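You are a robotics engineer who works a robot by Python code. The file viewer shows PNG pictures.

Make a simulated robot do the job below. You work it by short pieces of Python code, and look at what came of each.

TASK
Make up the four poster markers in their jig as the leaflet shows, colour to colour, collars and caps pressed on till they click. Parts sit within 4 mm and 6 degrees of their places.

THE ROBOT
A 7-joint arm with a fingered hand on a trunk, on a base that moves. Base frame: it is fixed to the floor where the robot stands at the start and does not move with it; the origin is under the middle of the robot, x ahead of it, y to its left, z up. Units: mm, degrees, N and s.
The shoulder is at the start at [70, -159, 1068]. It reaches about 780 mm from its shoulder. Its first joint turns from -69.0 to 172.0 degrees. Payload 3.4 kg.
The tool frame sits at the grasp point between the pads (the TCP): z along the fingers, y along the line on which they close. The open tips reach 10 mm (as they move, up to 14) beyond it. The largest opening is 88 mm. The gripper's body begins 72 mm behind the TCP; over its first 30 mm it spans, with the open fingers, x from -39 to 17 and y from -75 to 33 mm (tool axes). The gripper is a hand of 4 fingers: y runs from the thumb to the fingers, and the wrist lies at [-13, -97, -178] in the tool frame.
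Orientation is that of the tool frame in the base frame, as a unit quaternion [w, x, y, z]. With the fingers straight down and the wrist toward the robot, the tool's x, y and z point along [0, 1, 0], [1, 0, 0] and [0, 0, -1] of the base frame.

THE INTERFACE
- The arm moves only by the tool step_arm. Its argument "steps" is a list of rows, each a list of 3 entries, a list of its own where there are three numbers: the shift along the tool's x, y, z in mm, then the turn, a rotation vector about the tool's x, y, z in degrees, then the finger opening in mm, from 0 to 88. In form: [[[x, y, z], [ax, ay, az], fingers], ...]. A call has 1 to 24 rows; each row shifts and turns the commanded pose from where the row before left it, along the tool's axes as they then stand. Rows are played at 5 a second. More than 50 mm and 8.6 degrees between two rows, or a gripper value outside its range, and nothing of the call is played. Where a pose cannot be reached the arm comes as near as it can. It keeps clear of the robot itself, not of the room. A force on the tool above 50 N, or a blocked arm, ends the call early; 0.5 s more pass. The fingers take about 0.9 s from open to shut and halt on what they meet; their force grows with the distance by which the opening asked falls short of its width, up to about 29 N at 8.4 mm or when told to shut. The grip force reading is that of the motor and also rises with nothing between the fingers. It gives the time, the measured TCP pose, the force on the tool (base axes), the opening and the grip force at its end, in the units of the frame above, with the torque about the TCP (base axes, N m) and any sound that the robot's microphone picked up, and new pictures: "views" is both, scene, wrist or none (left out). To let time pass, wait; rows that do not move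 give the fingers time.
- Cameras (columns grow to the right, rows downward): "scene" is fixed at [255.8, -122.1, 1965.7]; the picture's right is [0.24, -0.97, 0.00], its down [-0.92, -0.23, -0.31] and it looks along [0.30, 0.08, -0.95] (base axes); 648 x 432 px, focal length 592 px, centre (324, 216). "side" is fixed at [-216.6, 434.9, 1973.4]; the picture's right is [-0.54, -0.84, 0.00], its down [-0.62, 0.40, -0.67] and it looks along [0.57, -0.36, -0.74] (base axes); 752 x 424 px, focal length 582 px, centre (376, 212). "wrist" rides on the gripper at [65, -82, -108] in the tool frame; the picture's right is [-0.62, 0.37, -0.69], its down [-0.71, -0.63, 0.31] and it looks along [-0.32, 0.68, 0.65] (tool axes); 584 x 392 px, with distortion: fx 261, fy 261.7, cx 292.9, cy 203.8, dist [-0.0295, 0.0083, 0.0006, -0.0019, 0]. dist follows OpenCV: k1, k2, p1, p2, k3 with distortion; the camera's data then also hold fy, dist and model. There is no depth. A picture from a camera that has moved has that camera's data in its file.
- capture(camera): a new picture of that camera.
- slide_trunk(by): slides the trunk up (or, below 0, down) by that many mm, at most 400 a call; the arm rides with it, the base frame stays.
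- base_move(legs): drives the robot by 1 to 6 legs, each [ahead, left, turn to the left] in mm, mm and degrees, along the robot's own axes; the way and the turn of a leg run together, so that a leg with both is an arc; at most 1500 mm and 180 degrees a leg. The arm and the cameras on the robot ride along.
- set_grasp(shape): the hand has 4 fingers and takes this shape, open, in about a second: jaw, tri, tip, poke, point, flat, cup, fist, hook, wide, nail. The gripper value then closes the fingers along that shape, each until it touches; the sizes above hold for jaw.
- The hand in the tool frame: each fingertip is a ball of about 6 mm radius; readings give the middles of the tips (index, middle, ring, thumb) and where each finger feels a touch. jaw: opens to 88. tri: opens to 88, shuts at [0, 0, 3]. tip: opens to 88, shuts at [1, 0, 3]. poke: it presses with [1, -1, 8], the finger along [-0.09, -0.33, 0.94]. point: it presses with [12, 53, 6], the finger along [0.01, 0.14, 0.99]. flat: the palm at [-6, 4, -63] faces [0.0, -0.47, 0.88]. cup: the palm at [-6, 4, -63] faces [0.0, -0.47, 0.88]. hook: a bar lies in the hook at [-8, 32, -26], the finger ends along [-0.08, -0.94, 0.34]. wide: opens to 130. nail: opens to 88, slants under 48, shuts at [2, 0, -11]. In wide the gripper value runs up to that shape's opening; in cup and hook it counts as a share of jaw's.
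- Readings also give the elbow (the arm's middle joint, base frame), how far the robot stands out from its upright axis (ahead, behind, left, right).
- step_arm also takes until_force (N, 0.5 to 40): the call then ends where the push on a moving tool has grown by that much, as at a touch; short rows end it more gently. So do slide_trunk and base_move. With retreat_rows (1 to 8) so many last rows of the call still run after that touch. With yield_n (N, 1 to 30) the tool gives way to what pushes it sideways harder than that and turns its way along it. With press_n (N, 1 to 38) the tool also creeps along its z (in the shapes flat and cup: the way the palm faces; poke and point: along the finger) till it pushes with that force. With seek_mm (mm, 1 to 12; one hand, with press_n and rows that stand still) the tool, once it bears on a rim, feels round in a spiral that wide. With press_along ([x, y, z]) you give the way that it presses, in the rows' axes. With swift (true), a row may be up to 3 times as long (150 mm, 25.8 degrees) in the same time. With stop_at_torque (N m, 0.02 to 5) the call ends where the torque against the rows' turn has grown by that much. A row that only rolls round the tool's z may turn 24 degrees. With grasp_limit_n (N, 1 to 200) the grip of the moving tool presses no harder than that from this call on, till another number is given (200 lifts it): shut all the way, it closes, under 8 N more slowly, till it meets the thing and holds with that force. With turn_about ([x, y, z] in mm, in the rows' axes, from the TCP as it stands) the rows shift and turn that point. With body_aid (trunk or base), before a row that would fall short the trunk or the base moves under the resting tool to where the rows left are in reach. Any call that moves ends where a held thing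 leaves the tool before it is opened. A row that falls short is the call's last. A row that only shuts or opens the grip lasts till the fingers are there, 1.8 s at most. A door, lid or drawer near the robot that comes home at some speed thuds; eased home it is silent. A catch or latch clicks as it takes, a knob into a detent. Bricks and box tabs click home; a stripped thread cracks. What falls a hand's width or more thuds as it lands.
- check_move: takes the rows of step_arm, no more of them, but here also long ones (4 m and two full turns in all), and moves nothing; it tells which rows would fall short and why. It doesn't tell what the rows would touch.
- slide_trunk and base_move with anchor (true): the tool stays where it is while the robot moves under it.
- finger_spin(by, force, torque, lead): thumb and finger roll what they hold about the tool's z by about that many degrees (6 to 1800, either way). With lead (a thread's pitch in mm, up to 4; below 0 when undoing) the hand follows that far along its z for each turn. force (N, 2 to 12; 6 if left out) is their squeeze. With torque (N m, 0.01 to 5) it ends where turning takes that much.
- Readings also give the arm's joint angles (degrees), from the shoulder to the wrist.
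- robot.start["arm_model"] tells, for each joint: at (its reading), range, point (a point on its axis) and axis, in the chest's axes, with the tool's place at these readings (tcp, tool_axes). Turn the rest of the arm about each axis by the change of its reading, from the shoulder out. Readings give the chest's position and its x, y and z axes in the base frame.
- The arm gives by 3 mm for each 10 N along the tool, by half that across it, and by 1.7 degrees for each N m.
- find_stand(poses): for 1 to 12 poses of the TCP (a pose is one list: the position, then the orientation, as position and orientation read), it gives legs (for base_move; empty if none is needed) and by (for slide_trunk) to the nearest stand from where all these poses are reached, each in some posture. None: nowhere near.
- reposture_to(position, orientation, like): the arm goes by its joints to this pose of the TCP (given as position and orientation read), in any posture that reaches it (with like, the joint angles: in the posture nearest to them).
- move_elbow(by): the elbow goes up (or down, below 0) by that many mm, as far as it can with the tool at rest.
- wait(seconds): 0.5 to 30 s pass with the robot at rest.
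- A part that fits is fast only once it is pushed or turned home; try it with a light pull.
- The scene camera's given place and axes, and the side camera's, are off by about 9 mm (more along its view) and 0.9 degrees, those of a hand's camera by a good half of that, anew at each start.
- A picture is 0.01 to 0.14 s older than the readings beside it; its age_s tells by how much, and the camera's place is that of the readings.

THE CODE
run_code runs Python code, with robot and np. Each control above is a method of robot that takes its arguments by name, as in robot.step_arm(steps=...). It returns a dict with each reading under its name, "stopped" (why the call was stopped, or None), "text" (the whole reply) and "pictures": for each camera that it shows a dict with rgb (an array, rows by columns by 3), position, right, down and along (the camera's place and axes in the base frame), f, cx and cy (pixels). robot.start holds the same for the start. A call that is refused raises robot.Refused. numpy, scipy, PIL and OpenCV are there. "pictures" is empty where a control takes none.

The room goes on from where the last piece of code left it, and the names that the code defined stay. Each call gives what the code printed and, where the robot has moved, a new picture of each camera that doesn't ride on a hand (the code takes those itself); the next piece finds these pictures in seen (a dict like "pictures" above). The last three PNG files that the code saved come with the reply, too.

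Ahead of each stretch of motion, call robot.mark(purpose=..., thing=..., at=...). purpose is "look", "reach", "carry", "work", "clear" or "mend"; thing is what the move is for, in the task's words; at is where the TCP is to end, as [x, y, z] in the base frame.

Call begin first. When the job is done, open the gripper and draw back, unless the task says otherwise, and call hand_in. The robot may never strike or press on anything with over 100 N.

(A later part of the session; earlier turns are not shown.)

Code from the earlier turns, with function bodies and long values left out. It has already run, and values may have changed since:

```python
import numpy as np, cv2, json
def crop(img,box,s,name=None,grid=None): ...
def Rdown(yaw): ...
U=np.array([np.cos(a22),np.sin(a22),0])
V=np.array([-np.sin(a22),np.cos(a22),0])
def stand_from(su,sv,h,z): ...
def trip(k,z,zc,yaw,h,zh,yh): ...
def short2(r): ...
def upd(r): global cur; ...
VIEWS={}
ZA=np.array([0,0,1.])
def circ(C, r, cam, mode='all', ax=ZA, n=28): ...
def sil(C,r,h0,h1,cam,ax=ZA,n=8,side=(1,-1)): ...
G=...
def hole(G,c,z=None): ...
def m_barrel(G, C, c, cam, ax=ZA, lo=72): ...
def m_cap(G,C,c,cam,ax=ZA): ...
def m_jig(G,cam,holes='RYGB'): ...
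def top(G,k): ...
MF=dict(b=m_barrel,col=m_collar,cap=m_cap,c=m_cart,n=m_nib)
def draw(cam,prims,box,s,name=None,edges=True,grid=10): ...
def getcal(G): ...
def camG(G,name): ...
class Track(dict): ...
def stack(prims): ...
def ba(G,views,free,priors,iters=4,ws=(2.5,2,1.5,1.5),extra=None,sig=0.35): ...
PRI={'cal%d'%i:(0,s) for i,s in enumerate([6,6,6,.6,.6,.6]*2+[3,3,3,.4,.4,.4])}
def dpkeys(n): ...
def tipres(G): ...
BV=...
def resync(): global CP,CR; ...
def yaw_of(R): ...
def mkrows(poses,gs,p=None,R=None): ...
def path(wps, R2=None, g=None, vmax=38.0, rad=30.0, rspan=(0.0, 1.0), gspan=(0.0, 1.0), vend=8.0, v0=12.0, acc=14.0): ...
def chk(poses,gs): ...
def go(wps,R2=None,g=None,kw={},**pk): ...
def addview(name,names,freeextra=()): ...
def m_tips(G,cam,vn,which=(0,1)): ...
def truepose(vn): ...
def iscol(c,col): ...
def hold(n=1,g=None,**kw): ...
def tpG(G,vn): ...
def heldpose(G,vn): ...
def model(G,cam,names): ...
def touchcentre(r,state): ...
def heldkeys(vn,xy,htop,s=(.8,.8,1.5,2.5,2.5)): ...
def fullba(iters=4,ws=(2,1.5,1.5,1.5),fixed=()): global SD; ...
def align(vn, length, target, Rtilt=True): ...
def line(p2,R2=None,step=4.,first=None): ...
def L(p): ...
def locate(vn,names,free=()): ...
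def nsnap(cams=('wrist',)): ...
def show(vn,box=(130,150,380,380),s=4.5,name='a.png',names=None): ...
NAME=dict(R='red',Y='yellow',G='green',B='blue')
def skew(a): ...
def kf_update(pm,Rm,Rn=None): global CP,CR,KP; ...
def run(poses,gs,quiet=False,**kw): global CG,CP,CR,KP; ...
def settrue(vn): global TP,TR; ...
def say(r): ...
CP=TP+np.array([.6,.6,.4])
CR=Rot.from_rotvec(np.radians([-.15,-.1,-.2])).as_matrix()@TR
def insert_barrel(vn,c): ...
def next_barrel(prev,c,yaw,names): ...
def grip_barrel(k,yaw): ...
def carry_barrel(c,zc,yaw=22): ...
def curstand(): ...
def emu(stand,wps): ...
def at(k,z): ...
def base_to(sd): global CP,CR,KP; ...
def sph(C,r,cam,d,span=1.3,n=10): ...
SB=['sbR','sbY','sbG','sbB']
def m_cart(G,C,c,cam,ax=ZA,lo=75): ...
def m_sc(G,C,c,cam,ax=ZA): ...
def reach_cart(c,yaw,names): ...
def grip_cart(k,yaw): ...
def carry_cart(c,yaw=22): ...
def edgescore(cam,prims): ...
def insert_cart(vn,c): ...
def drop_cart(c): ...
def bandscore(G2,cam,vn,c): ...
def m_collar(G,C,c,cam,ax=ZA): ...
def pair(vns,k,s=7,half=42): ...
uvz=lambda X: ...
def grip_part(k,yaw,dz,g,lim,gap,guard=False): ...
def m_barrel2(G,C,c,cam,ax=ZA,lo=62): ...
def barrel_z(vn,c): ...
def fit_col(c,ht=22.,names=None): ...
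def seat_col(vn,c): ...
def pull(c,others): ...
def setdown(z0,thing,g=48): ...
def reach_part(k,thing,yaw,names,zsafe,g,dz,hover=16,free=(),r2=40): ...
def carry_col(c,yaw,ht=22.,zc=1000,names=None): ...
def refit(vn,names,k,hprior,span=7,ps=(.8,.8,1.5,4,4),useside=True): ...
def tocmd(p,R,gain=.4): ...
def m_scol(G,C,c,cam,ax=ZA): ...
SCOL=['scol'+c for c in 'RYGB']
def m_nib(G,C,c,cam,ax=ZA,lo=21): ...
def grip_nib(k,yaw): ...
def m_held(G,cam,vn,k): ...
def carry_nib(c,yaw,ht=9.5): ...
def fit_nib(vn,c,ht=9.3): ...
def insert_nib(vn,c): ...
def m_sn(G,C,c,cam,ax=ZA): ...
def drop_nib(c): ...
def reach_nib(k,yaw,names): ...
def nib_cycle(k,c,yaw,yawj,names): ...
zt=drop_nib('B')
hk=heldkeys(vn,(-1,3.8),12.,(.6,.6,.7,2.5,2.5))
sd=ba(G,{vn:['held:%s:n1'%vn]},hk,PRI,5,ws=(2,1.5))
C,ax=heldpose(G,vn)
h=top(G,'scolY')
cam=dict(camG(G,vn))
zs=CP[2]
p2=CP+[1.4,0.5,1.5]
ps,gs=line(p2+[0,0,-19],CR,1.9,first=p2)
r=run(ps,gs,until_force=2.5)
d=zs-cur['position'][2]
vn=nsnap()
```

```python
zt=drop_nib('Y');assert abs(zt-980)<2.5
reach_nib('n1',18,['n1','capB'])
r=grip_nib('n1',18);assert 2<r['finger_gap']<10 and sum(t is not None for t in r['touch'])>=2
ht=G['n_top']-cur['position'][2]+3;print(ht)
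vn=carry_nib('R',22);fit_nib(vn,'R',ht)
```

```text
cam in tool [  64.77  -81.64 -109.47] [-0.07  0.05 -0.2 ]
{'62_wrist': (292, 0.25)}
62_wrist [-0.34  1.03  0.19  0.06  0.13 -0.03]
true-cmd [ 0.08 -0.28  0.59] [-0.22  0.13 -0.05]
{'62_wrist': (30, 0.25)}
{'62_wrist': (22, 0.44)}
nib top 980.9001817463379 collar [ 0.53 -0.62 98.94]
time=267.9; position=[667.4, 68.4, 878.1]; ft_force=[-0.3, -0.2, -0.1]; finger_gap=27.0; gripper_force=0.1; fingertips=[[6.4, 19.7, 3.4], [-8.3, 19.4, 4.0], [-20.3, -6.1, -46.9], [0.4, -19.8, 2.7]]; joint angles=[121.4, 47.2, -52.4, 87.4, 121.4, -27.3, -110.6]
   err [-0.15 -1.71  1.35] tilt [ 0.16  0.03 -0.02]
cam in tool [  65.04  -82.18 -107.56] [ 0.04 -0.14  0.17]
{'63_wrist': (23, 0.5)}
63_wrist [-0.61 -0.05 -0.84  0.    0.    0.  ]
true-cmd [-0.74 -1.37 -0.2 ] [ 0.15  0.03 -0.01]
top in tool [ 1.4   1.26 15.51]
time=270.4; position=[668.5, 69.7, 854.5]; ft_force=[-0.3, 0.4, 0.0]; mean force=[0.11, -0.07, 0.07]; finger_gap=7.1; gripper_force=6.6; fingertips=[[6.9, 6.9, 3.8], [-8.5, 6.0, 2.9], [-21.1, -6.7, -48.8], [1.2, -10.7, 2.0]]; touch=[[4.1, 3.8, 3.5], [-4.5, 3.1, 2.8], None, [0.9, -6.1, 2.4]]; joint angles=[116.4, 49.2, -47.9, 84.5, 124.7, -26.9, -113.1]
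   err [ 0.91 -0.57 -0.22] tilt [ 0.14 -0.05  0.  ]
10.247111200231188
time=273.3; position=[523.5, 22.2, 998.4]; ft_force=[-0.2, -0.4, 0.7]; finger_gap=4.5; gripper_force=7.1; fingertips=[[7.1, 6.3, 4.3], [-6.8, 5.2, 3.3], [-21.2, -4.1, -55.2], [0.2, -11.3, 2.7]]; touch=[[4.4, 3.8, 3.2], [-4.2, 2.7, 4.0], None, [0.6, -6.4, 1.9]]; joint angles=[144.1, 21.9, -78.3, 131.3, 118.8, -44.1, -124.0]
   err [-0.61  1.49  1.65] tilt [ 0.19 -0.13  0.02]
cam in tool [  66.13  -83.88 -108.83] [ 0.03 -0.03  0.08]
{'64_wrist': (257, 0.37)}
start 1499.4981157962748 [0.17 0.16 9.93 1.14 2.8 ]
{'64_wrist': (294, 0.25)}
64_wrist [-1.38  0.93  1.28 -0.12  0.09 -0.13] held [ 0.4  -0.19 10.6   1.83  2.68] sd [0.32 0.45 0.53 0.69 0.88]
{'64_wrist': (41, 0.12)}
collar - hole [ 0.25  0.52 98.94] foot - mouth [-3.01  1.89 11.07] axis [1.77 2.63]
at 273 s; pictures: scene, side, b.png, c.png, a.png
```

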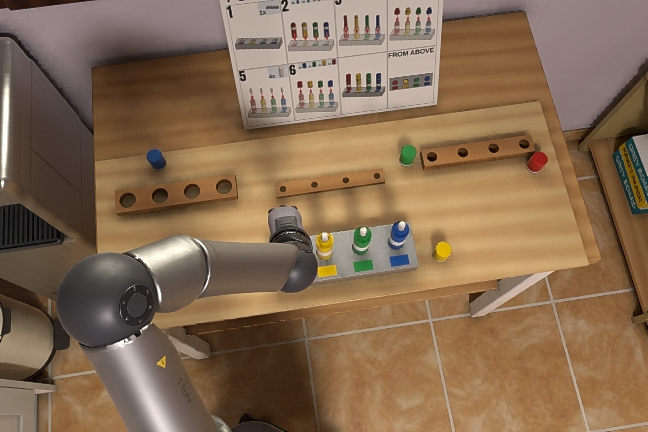

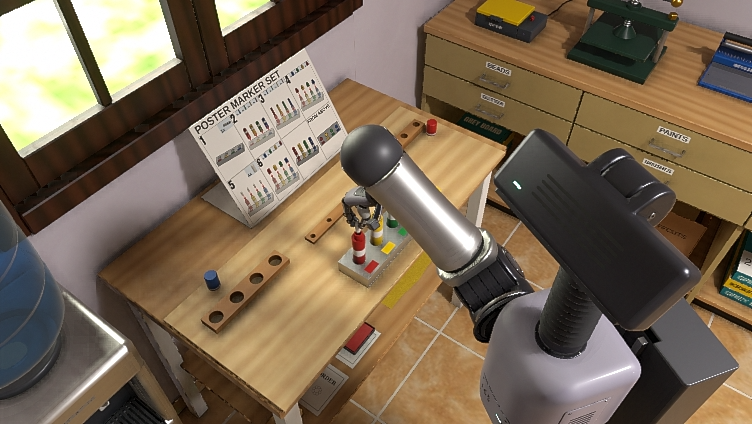

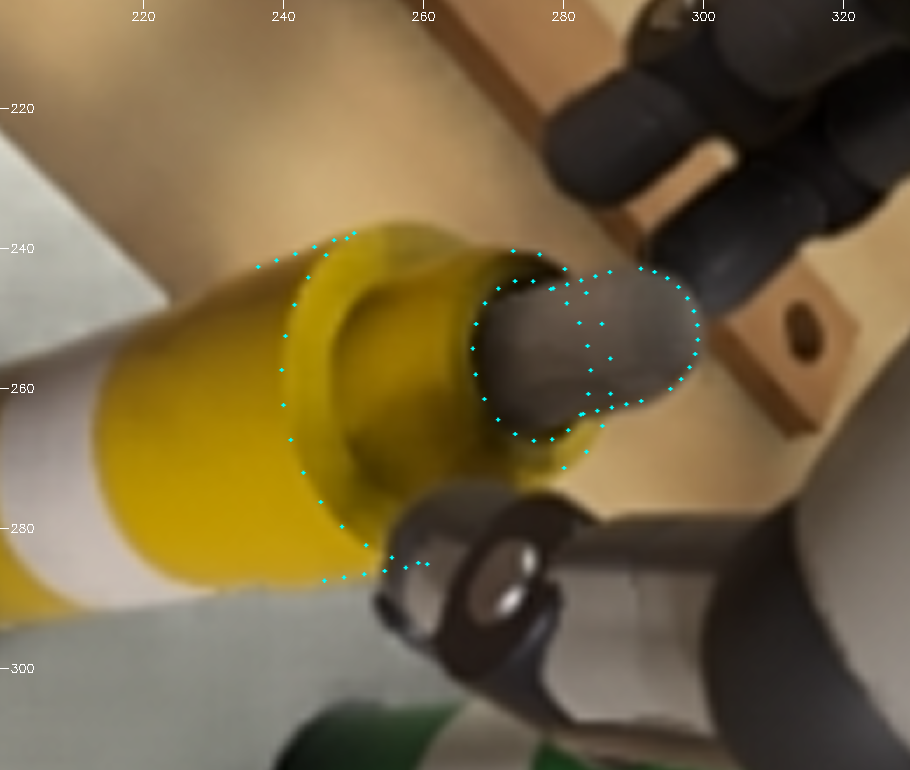

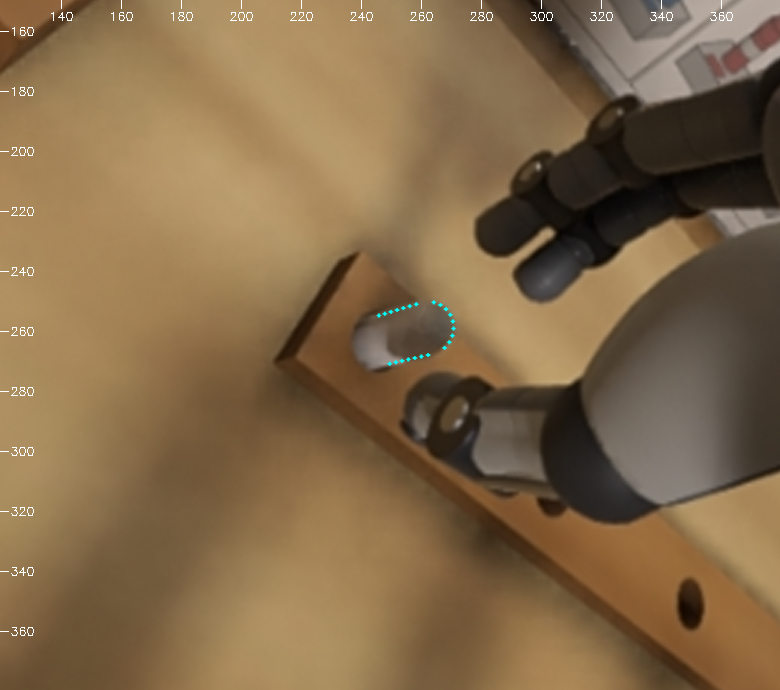

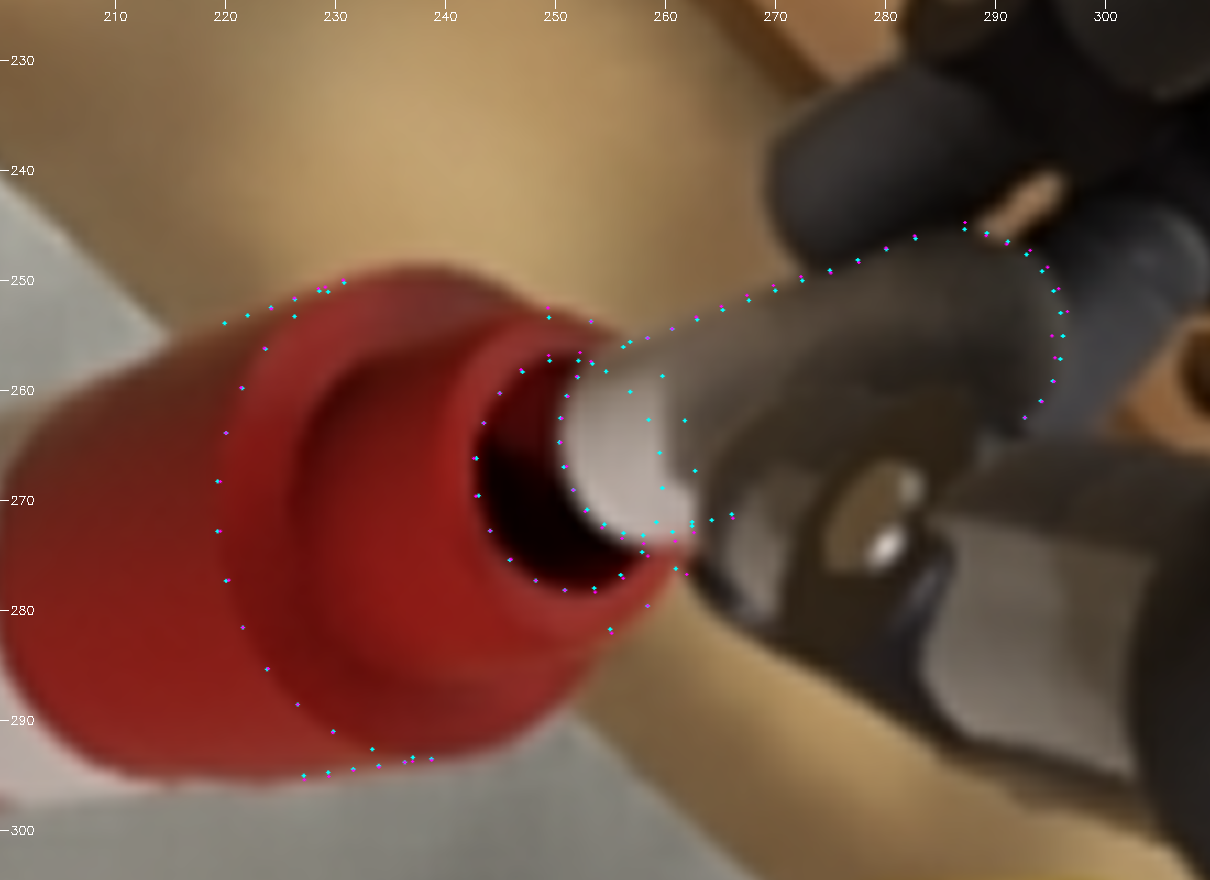

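```python
settrue(vn);h=top(G,'scolR');p2,R2=tocmd(*align(vn,G['n_len'],h+[0,0,3.5]))
run([((CP+p2)/2+[0,0,1],R2),(p2+[0,0,1],R2),(p2,R2)],[0]*3)
prev=vn;vn=nsnap();locate(vn,['jig:']+SB+SCOL)
hk=heldkeys(vn,(0,0),0)
for i,k in enumerate(hk):G[k]=G['%s_dph%d'%(prev,i)]
ba(G,{vn:['scolR']},['scolRx','scolRy'],{k:(G[k],1) for k in['scolRx','scolRy']},3,ws=(2.5,2,1.5))
C,ax=heldpose(G,vn);h=top(G,'scolR');off=C-ax*G['n_len']-h;print('foot - mouth',off,'axis',np.degrees(ax[:2]))
cam=camG(G,vn);draw(cam,model(G,cam,['held:%s:n1'%vn,'scolR']),(225,225,320,295),12,'a.png',False);
```

```text
true-cmd [-1.86  2.12  2.47] [ 0.06 -0.03 -0.1 ]
time=274.3; position=[524.9, 19.9, 990.5]; ft_force=[-0.3, 0.5, -0.4]; finger_gap=4.5; gripper_force=7.1; fingertips=[[7.1, 6.3, 4.3], [-6.8, 5.2, 3.3], [-21.2, -4.1, -55.2], [0.2, -11.3, 2.7]]; touch=[[3.9, 3.8, 2.7], [-3.2, 3.9, 3.9], None, [0.4, -5.4, 1.8]]; joint angles=[144.0, 25.0, -78.5, 131.6, 122.9, -48.3, -128.4]
   err [-0.17  0.71 -0.64] tilt [ 0.02 -0.17  0.18]
cam in tool [  65.08  -82.37 -109.44] [ 0.11 -0.11  0.07]
{'65_wrist': (233, 0.25)}
65_wrist [-0.91  0.9   1.25 -0.13  0.14 -0.19]
true-cmd [-1.03  1.49  0.77] [-0.12 -0.01 -0.03]
{'65_wrist': (38, 0.25)}
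foot - mouth [-0.18  1.    3.11] axis [-0.01  0.14]
at 274 s; pictures: scene, side, a.png
```

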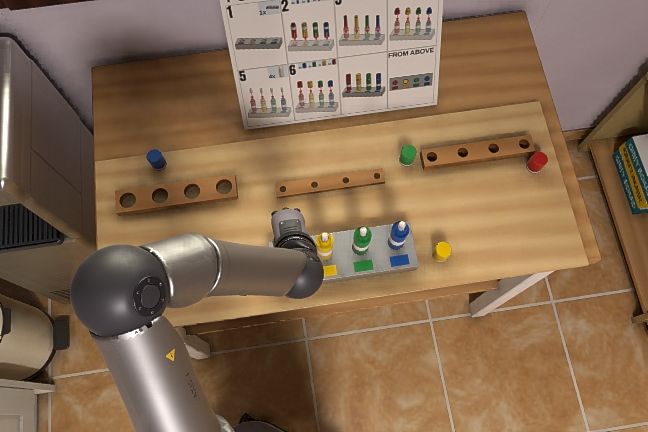

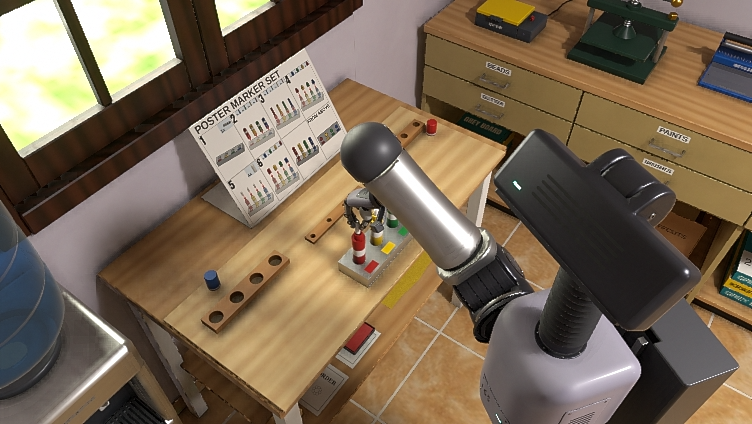

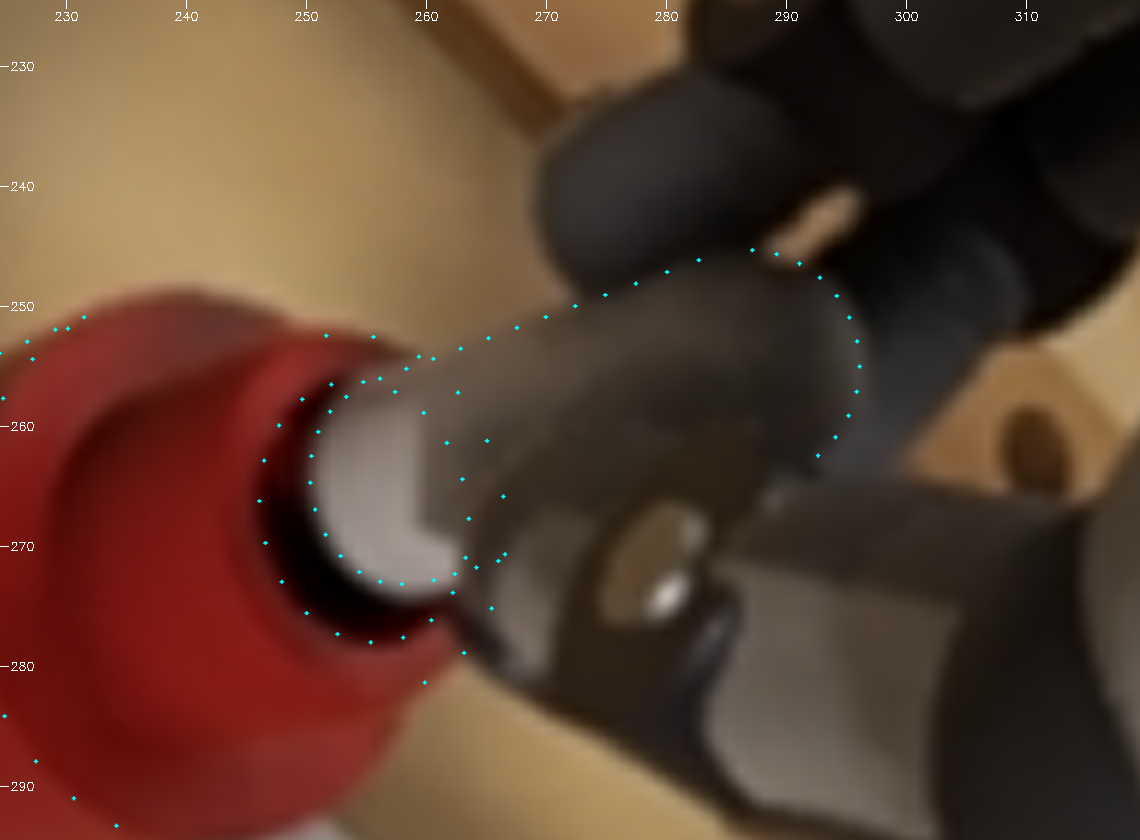

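```python
zs=CP[2];p2=CP+[0.1,-0.6,-1]
r=run(*line(p2+[0,0,-21],CR,1.9,first=p2),until_force=2.5);d=zs-cur['position'][2]-3;print('depth',d);assert d>11
zt=drop_nib('R');assert abs(zt-980)<2.5
vn=reach_part('capB','blue cap',34,['capB'],1008,46,-11,r2=80)
c=camG(G,vn);draw(c,model(G,c,['capB']),(200,225,310,310),10,'a.png',False);
```

```text
stopped=stopped in row 13: the force on the tool changed by as much as was asked; the commanded pose now lies on the row's line, as far along as the tool got; time=277.5; position=[523.8, 17.5, 972.8]; ft_force=[-0.5, 0.0, 0.1]; finger_gap=4.9; gripper_force=7.1; fingertips=[[7.3, 6.1, 3.2], [-6.8, 5.2, 3.3], [-21.2, -4.1, -55.2], [0.2, -11.3, 2.7]]; touch=[[4.6, 3.6, 2.8], [-3.6, 2.9, 4.1], None, [0.6, -7.3, 3.5]]; joint angles=[141.9, 28.4, -76.4, 130.7, 126.5, -49.8, -131.5]
   err [-1.32 -1.21  3.83] tilt [-0.08 -0.08  0.  ]
depth 15.174198378111328
cam in tool [  65.71  -80.94 -108.87] [-0.04  0.04  0.04]
{'66_wrist': (216, 0.25)}
66_wrist [ 0.52  0.75  0.46 -0.1   0.02 -0.04]
true-cmd [-0.5  -0.18  0.26] [-0.17 -0.05 -0.04]
{'66_wrist': (33, 0.25)}
{'66_wrist': (21, 0.5)}
nib top 980.7142231445682 collar [ 0.04  0.12 98.94]
time=283.0; position=[666.5, 338.8, 884.9]; ft_force=[-1.2, -0.3, -0.5]; finger_gap=43.5; gripper_force=0.1; fingertips=[[7.2, 28.3, 3.1], [-7.2, 29.1, 3.7], [-21.1, -6.1, -47.0], [-0.5, -29.3, 3.2]]; joint angles=[95.9, 28.1, -40.7, 50.7, 77.6, -24.5, -44.8]
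   err [0.63 0.63 0.71] tilt [-0.05  0.16  0.15]
cam in tool [  65.73  -80.84 -110.03] [-0.01  0.05  0.02]
{'67_wrist': (30, 0.12)}
67_wrist [-0.    0.58 -0.64  0.02  0.01 -0.  ]
true-cmd [ 0.53  1.05 -0.3 ] [-0.03  0.15  0.14]
top in tool [-0.66 -1.16 16.08]
at 283 s; pictures: scene, side, b.png, c.png, a.png
```

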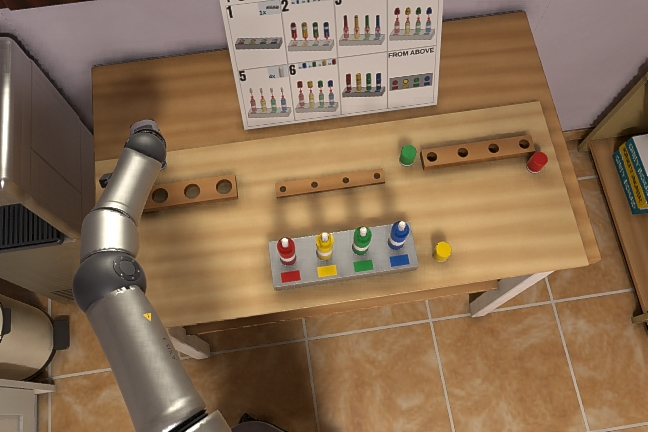

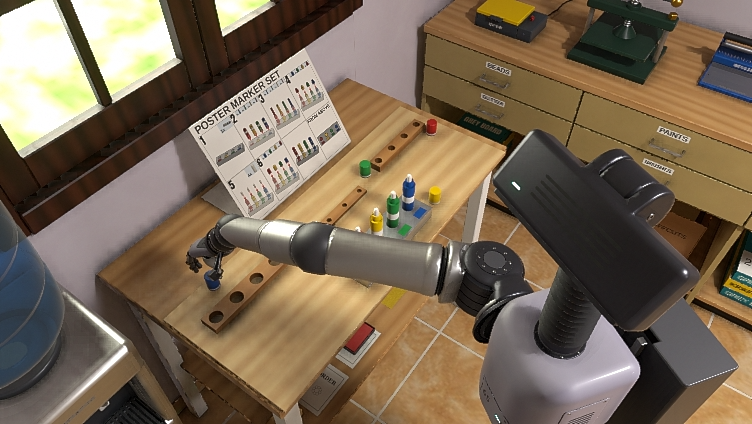

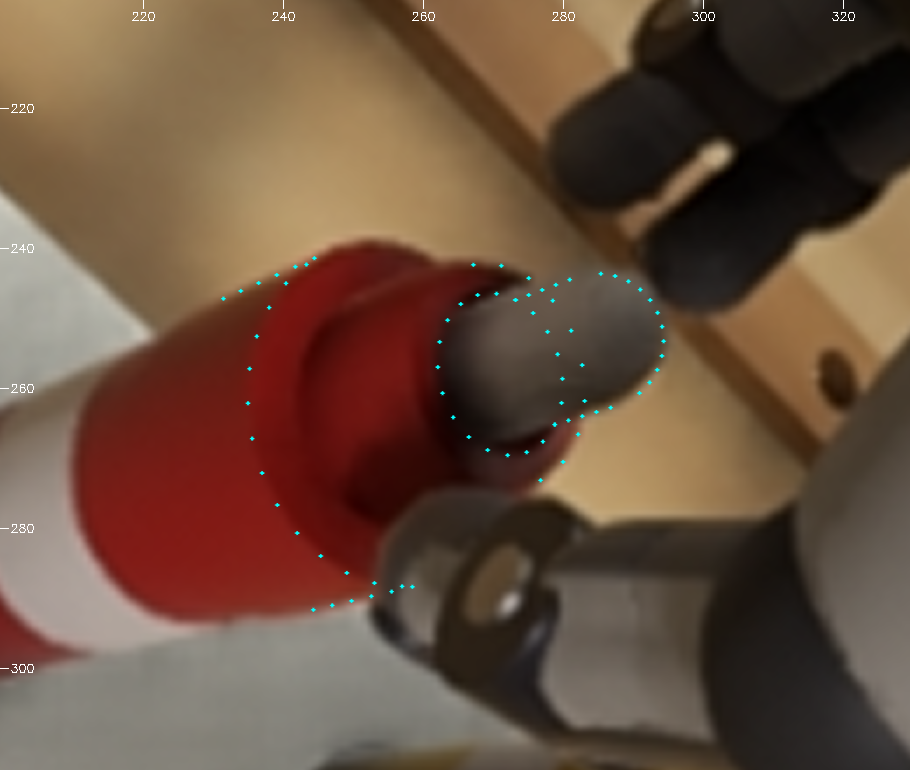

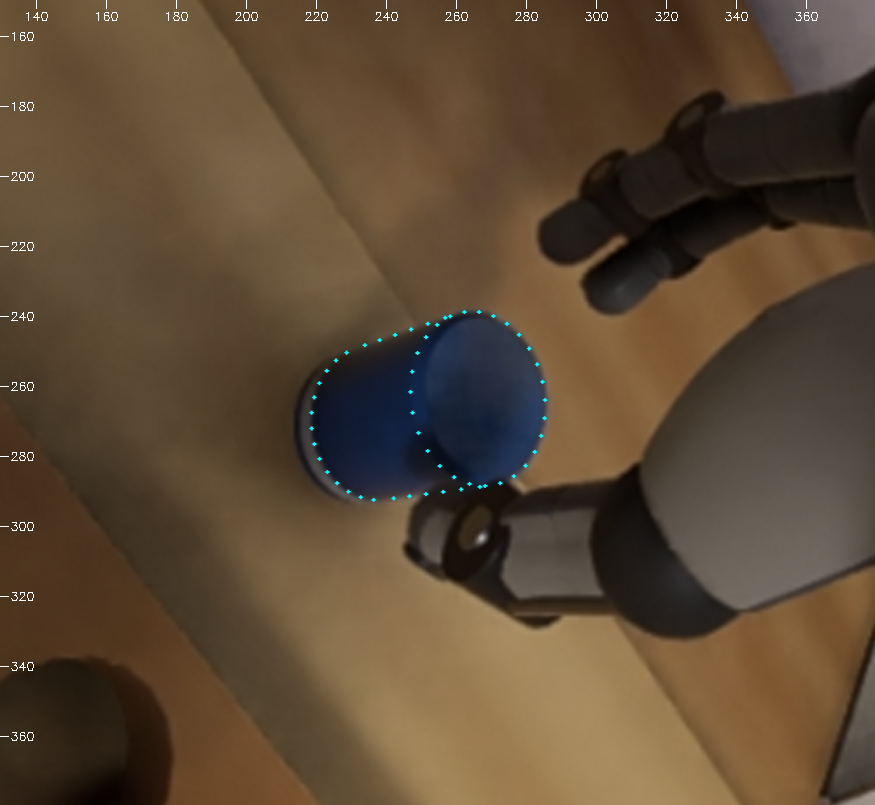

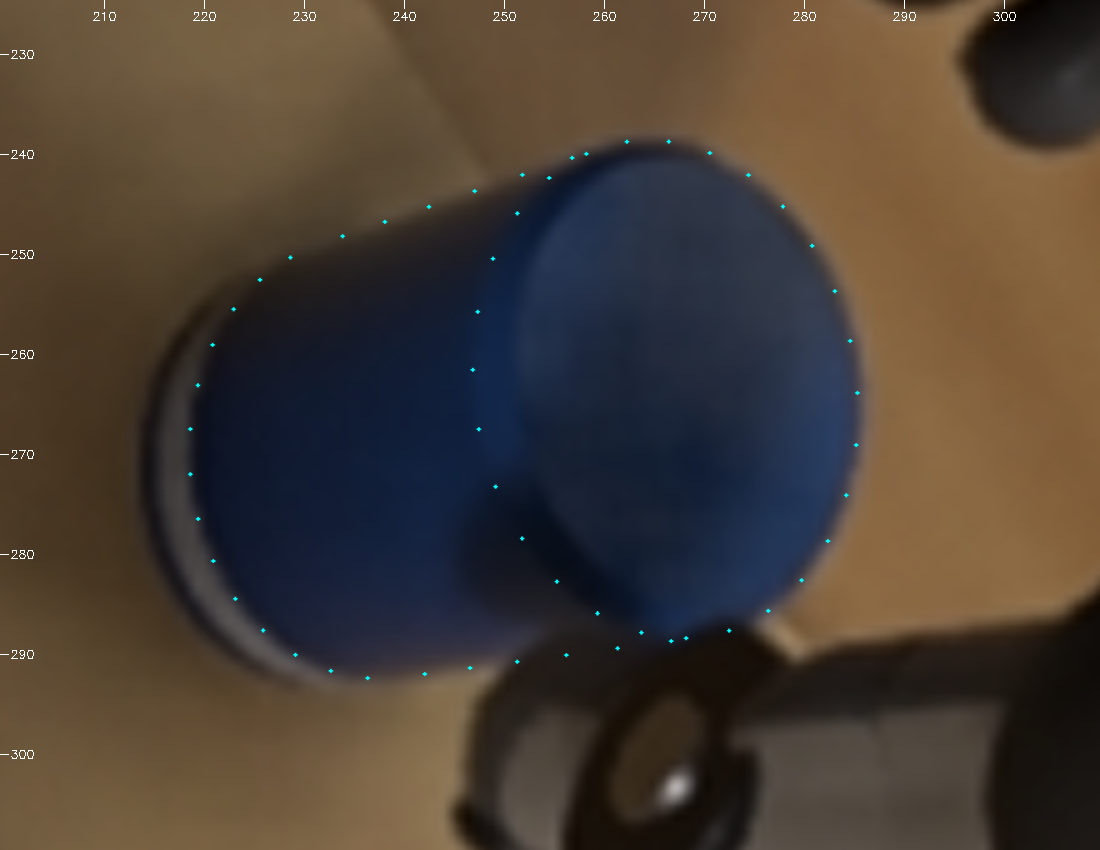

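```python
G['cap_len']=G['cap_top']-828.;G['cap_rf']=13.7;G['cap_zf']=1.3;G['cap_h2']=37.3
def m_cap(G,C,c,cam,ax=ZA):
    return [(circ(C,G['cap_r'],cam,'far',ax),c),(circ(C+ax*G['cap_zf'],G['cap_rf'],cam,'near',ax,20),c),(sil(C,G['cap_r'],-G['cap_h']+3,-3,cam,ax,8),c),(circ(C-ax*G['cap_h'],G['cap_r'],cam,'near',ax),None),(circ(C-ax*G['cap_h2'],G['cap_r'],cam,'mid',ax,21),None)]
MF['cap']=m_cap
vs={k:BV[k] for k in['67_wrist','20_wrist','5_wrist','8_wrist','2_wrist','24_wrist','33_wrist']}
vs={'67_wrist':['capB'],'20_wrist':['capG'],'5_wrist':['capB'],'8_wrist':['capY'],'2_wrist':['capY','capG'],'24_wrist':['capG','capR'],'33_wrist':['capG']}
fr=['cap_rf','cap_zf','cap_h2','cap_h','cap_r'];ba(G,vs,fr,{'cap_zf':(1.3,.5)},4,ws=(2,1.5));print({k:round(float(G[k]),1) for k in fr})
settrue(vn)
SN=['sn'+c for c in'RYGB']
def fit_cap(c,ht):
    h=top(G,'scol'+c);vn=nsnap(('wrist','side'))
    C,ax=refit(vn,['jig:']+SB+SCOL,'cap'+c,hprior=(touchcentre(15.0,cur)*.8,ht),ps=(1.,.8,1.,1.5,1.5),useside=False)
    kx,ky='scol%sx'%c,'scol%sy'%c
    ba(G,{vn:['scol'+c]},[kx,ky],{kx:(G[kx],.7),ky:(G[ky],.7)},3,ws=(2.5,2,1.5));h=top(G,'scol'+c)
    print('collar - hole',h-hole(G,c),'foot - collar top',C-ax*G['cap_len']-h,'axis',np.degrees(ax[:2]))
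    show(vn,(160,200,340,330),7,names=['held:%s:cap%s'%(vn,c),'scol'+c,'sb'+c]);settrue(vn);return vn
def carry_cap(c,yaw,zc=1030):
    h=top(G,'scol'+c);ht=G['cap_top']-cur['position'][2]+3
    robot.mark(purpose='carry',thing=NAME[c]+' cap',at=L(h+[0,0,12]))
    r=go([np.r_[CP[:2],zc],np.r_[h[:2],zc+2],np.r_[h[:2],G['sn_top']+G['cap_len']-ht+3+3]],Rdown(yaw),rad=[70,14],rspan=(.25,.9),v0=8,acc=10)
    return fit_cap(c,ht)
grip_part('capB',34,-13,44,20,(19,30))
vn=carry_cap('B',20)
```

```text
{'67_wrist': (39, 0.12), '20_wrist': (58, 0.12), '5_wrist': (49, 0.12), '8_wrist': (14, 0.37), '2_wrist': (98, 0.12), '24_wrist': (83, 0.12), '33_wrist': (56, 0.31)}
{'cap_rf': 13.9, 'cap_zf': 1.8, 'cap_h2': 37.3, 'cap_h': 33.0, 'cap_r': 15.3}
true-cmd [ 0.53  1.05 -0.3 ] [-0.03  0.15  0.14]
time=285.6; position=[666.5, 335.8, 856.0]; ft_force=[0.6, -0.5, 0.8]; mean force=[0.04, 0.07, 0.25]; finger_gap=23.7; gripper_force=14.8; fingertips=[[8.5, 18.3, 3.3], [-8.4, 16.1, 3.0], [-21.0, -5.9, -49.0], [0.7, -19.2, 2.1]]; touch=[[6.0, 15.0, 2.6], [-5.6, 12.9, 2.8], None, [-0.7, -14.5, 2.2]]; joint angles=[90.5, 29.8, -37.5, 46.1, 78.2, -23.0, -44.4]
   err [ 0.7  -1.53  0.5 ] tilt [0.01 0.29 0.21]
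time=291.2; position=[601.7, -174.6, 1010.2]; ft_force=[0.5, 1.0, -1.2]; finger_gap=21.4; gripper_force=19.9; fingertips=[[6.4, 17.6, 2.8], [-8.4, 16.1, 3.0], [-20.6, -3.7, -54.9], [-0.4, -17.5, 2.7]]; touch=[[6.1, 15.1, 2.6], [-4.1, 14.5, 4.5], None, [-0.1, -14.8, 1.5]]; joint angles=[151.4, 52.2, -108.0, 97.2, 98.6, -61.5, -111.7]
   err [-0.19 -0.13 -1.  ] tilt [ 0.06 -0.32  0.2 ]
cam in tool [  65.79  -83.19 -108.73] [ 0.11 -0.03  0.15]
{'68_wrist': (248, 0.37)}
start 2057.131964291699 [ 0.29  1.25 16.09 -0.42  0.07]
{'68_wrist': (289, 0.25)}
68_wrist [-0.19 -0.65  0.03 -0.06  0.09  0.01] held [ 1.07  0.47 16.78 -0.78  1.05] sd [0.26 0.34 0.49 0.42 0.46]
{'68_wrist': (34, 0.31)}
collar - hole [-0.42  0.31 98.94] foot - collar top [-0.89  0.57 21.33] axis [ 1.02 -0.37]
true-cmd [-0.37 -0.72 -0.55] [-0.02 -0.19  0.19]
at 291 s; pictures: scene, side, a.png
```

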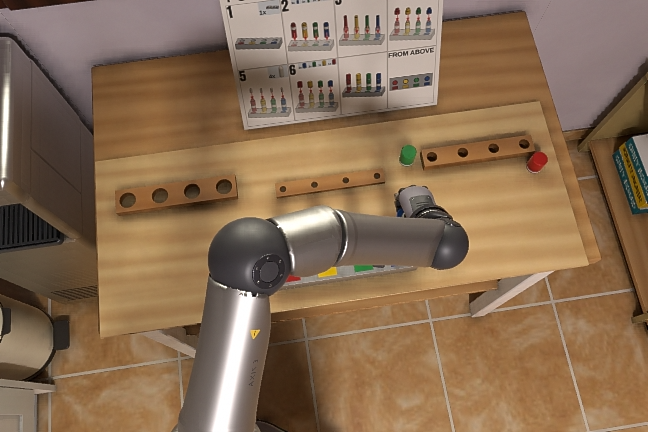

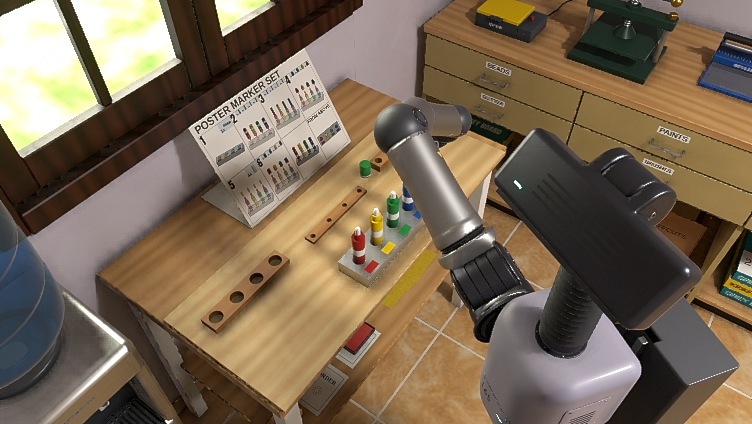

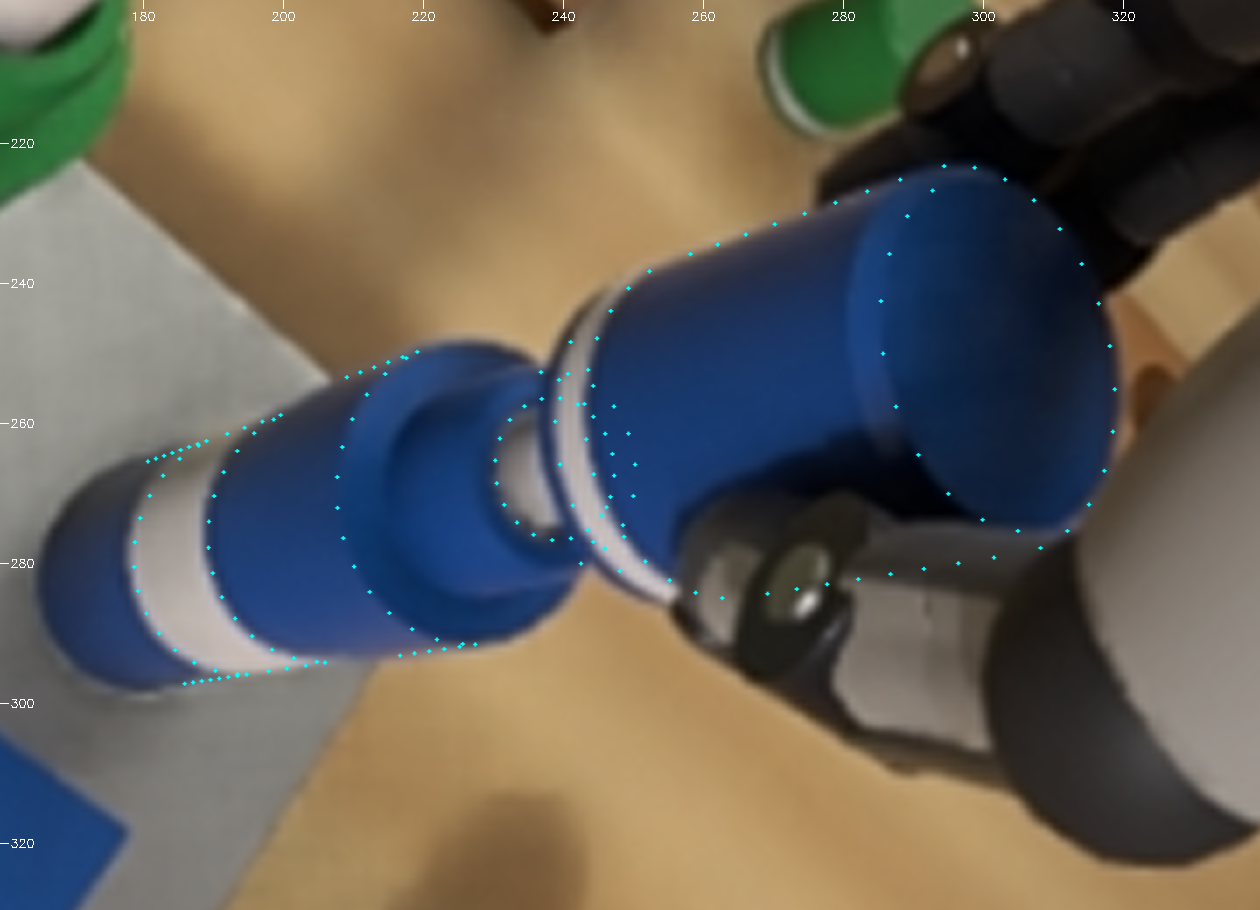

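```python
def seat_cap(vn,c):
    settrue(vn);h=top(G,'scol'+c);p2,R2=tocmd(*align(vn,G['cap_len'],h+[0,0,17]))
    ps,gs=line(p2+[0,0,-19.5],R2,4.9,first=p2);ps+=[(p2+[0,0,-19.5-2*(i+1)],R2) for i in range(12)];gs=[0]*len(ps);assert chk(ps,gs)
    robot.mark(purpose='work',thing=NAME[c]+' cap',at=L(p2+[0,0,-33]))
    r=run(ps,gs,until_force=9)
    print('foot below collar top',p2[2]-17-cur['position'][2],'heard',r.get('heard'));return r
r=seat_cap(vn,'B')
vn=nsnap();crop(VIEWS[vn]['rgb'],(160,200,340,330),7,'a.png',20);
```

```text
true-cmd [-0.37 -0.72 -0.55] [-0.02 -0.19  0.19]
stopped=stopped in row 16: the force on the tool changed by as much as was asked; the commanded pose now lies on the row's line, as far along as the tool got; time=294.8; position=[601.0, -174.6, 974.7]; ft_force=[-0.6, 0.3, 3.2]; finger_gap=21.4; gripper_force=19.9; fingertips=[[6.4, 17.6, 2.8], [-8.4, 16.1, 3.0], [-20.6, -3.7, -54.9], [-0.4, -17.5, 2.7]]; touch=[[6.1, 15.6, 3.0], [-4.7, 14.7, 3.6], None, [0.0, -15.1, 1.8]]; joint angles=[148.2, 56.9, -103.5, 97.0, 105.5, -60.7, -117.4]; heard=snap
   err [-1.07  0.77 12.07] tilt [ 0.23 -0.41  0.07]
foot below collar top 14.427029231897905 heard snap
cam in tool [  65.43  -80.62 -107.84] [ 0.13 -0.08  0.21]
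at 295 s; pictures: scene, side, a.png
```

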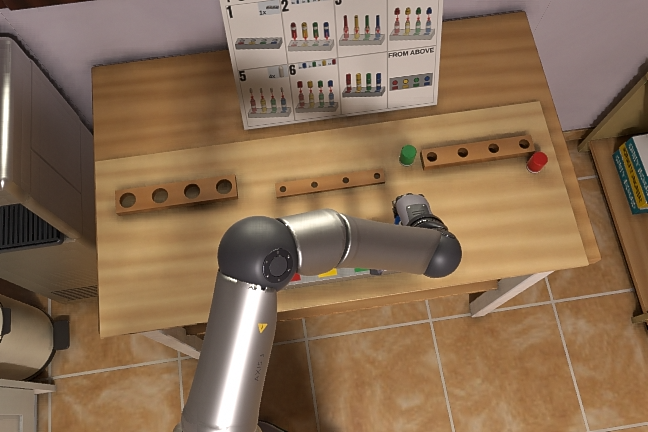

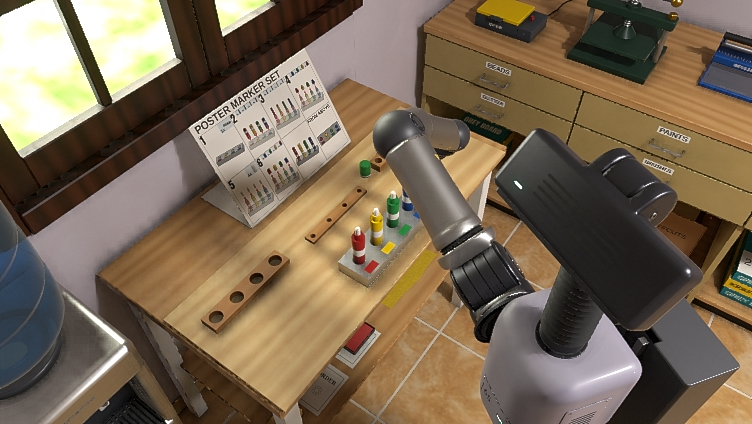

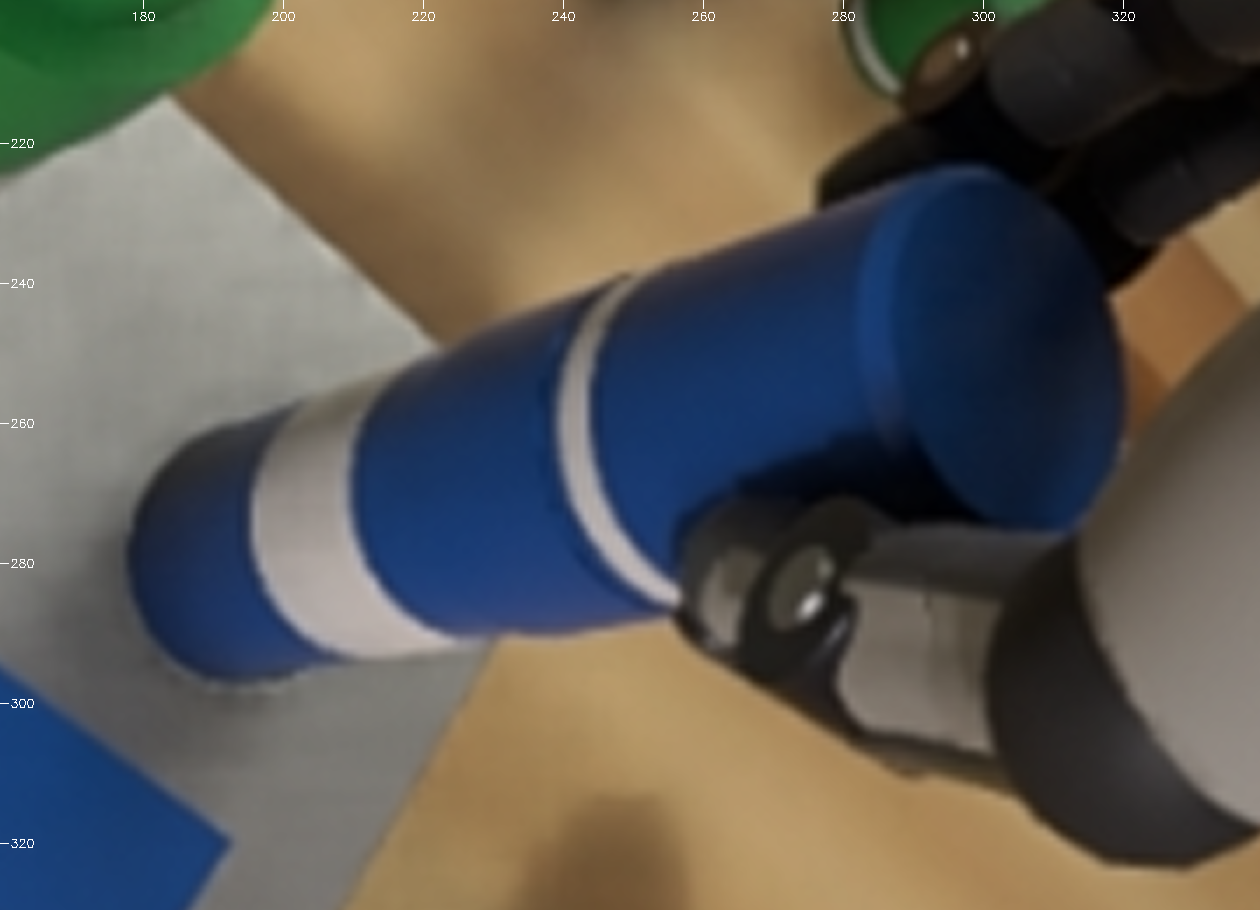

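```python
def m_held2(G,cam,vn,k):
    C,ax=heldpose(G,vn);c=k[-1]
    return m_cap(G,C,c,cam,ax)+m_barrel2(G,C-ax*G['capd'],c,cam,ax)
_mh2=m_held
def m_held(G,cam,vn,k): return m_held2(G,cam,vn,k) if k.startswith('full') else _mh2(G,cam,vn,k)
def pull_cap(c,prev):
    z0=CP[2];r=run(*line(CP+[0,0,6],CR,2.),until_force=6,quiet=True);say(r)
    vn=nsnap();locate(vn,['jig:']+['sb'+o for o in 'RYGB' if o!=c])
    hk=heldkeys(vn,[G[prev+'_dph0'],G[prev+'_dph1']],G[prev+'_dph2'],(.6,.6,.8,1.,1.));G['capd']=53.5
    sd=ba(G,{vn:['held:%s:full%s'%(vn,c)]},hk+['capd'],PRI,6,ws=(4,3,2,1.5));C,ax=heldpose(G,vn)
    dz=(C-ax*G['capd'])[2]-G['sb_top'];print('cap top over barrel top %.1f (seated: %.1f); barrel risen by %.1f'%(G['capd'],G['col_h']-7.7-G['col_hs']+G['cap_len'],dz))
    show(vn,(160,200,340,330),5,'b.png',names=['held:%s:full%s'%(vn,c)]);return z0,dz
z0,dz=pull_cap('B','68_wrist');assert dz>1.5 and G['capd']<55.5
setdown(z0,'blue cap')
go([CP+[0,0,36],CP+U*70+V*40+[0,0,48]],Rdown(14),46,rad=12,rspan=(.35,1))
tc=top(G,'capG')
robot.mark(purpose='reach',thing='green cap',at=L(tc+[0,0,-13]))
SC2=stand_from(128,-330,77,curstand()[3])
for w in [trip('capG',855,1030,14,'hG',972,22)+trip('capR',857,1030,0,'hR',972,35),trip('capY',855,1030,22,'hY',972,30)]: print(short2(emu(SC2,w)))
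```

```text
time=295.8; position=[601.3, -175.1, 977.5]; ft_force=[0.1, 0.2, -0.8]; finger_gap=21.4; gripper_force=19.8; fingertips=[[6.4, 17.6, 2.8], [-8.4, 16.1, 3.0], [-20.6, -3.7, -54.9], [-0.4, -17.5, 2.7]]; touch=[[6.4, 15.1, 2.7], [-5.4, 14.5, 4.8], None, [0.2, -15.1, 1.9]]; joint angles=[147.9, 56.2, -103.9, 97.0, 104.4, -61.0, -116.2]
cam in tool [  65.69  -81.33 -110.44] [-0.01 -0.08  0.21]
{'70_wrist': (106, 0.12)}
70_wrist [ 1.01 -0.2   0.03  0.04  0.05  0.01]
true-cmd [ 0.62 -0.13 -1.55] [0.04 0.35 0.08]
{'70_wrist': (72, 0.12)}
cap top over barrel top 53.1 (seated: 53.1); barrel risen by 4.7
time=299.7; position=[652.5, -110.4, 1021.0]; ft_force=[0.5, -0.9, -0.1]; finger_gap=46.4; gripper_force=0.0; fingertips=[[7.8, 28.8, 3.0], [-7.9, 29.0, 4.1], [-21.2, -6.5, -47.2], [0.2, -30.2, 1.9]]; joint angles=[142.1, 46.2, -95.1, 93.6, 98.1, -50.6, -95.4]
   err [ 1.1   1.39 -1.72] tilt [-0.16 -0.02 -0.1 ]
ok
ok
at 300 s; pictures: scene, side, b.png
```

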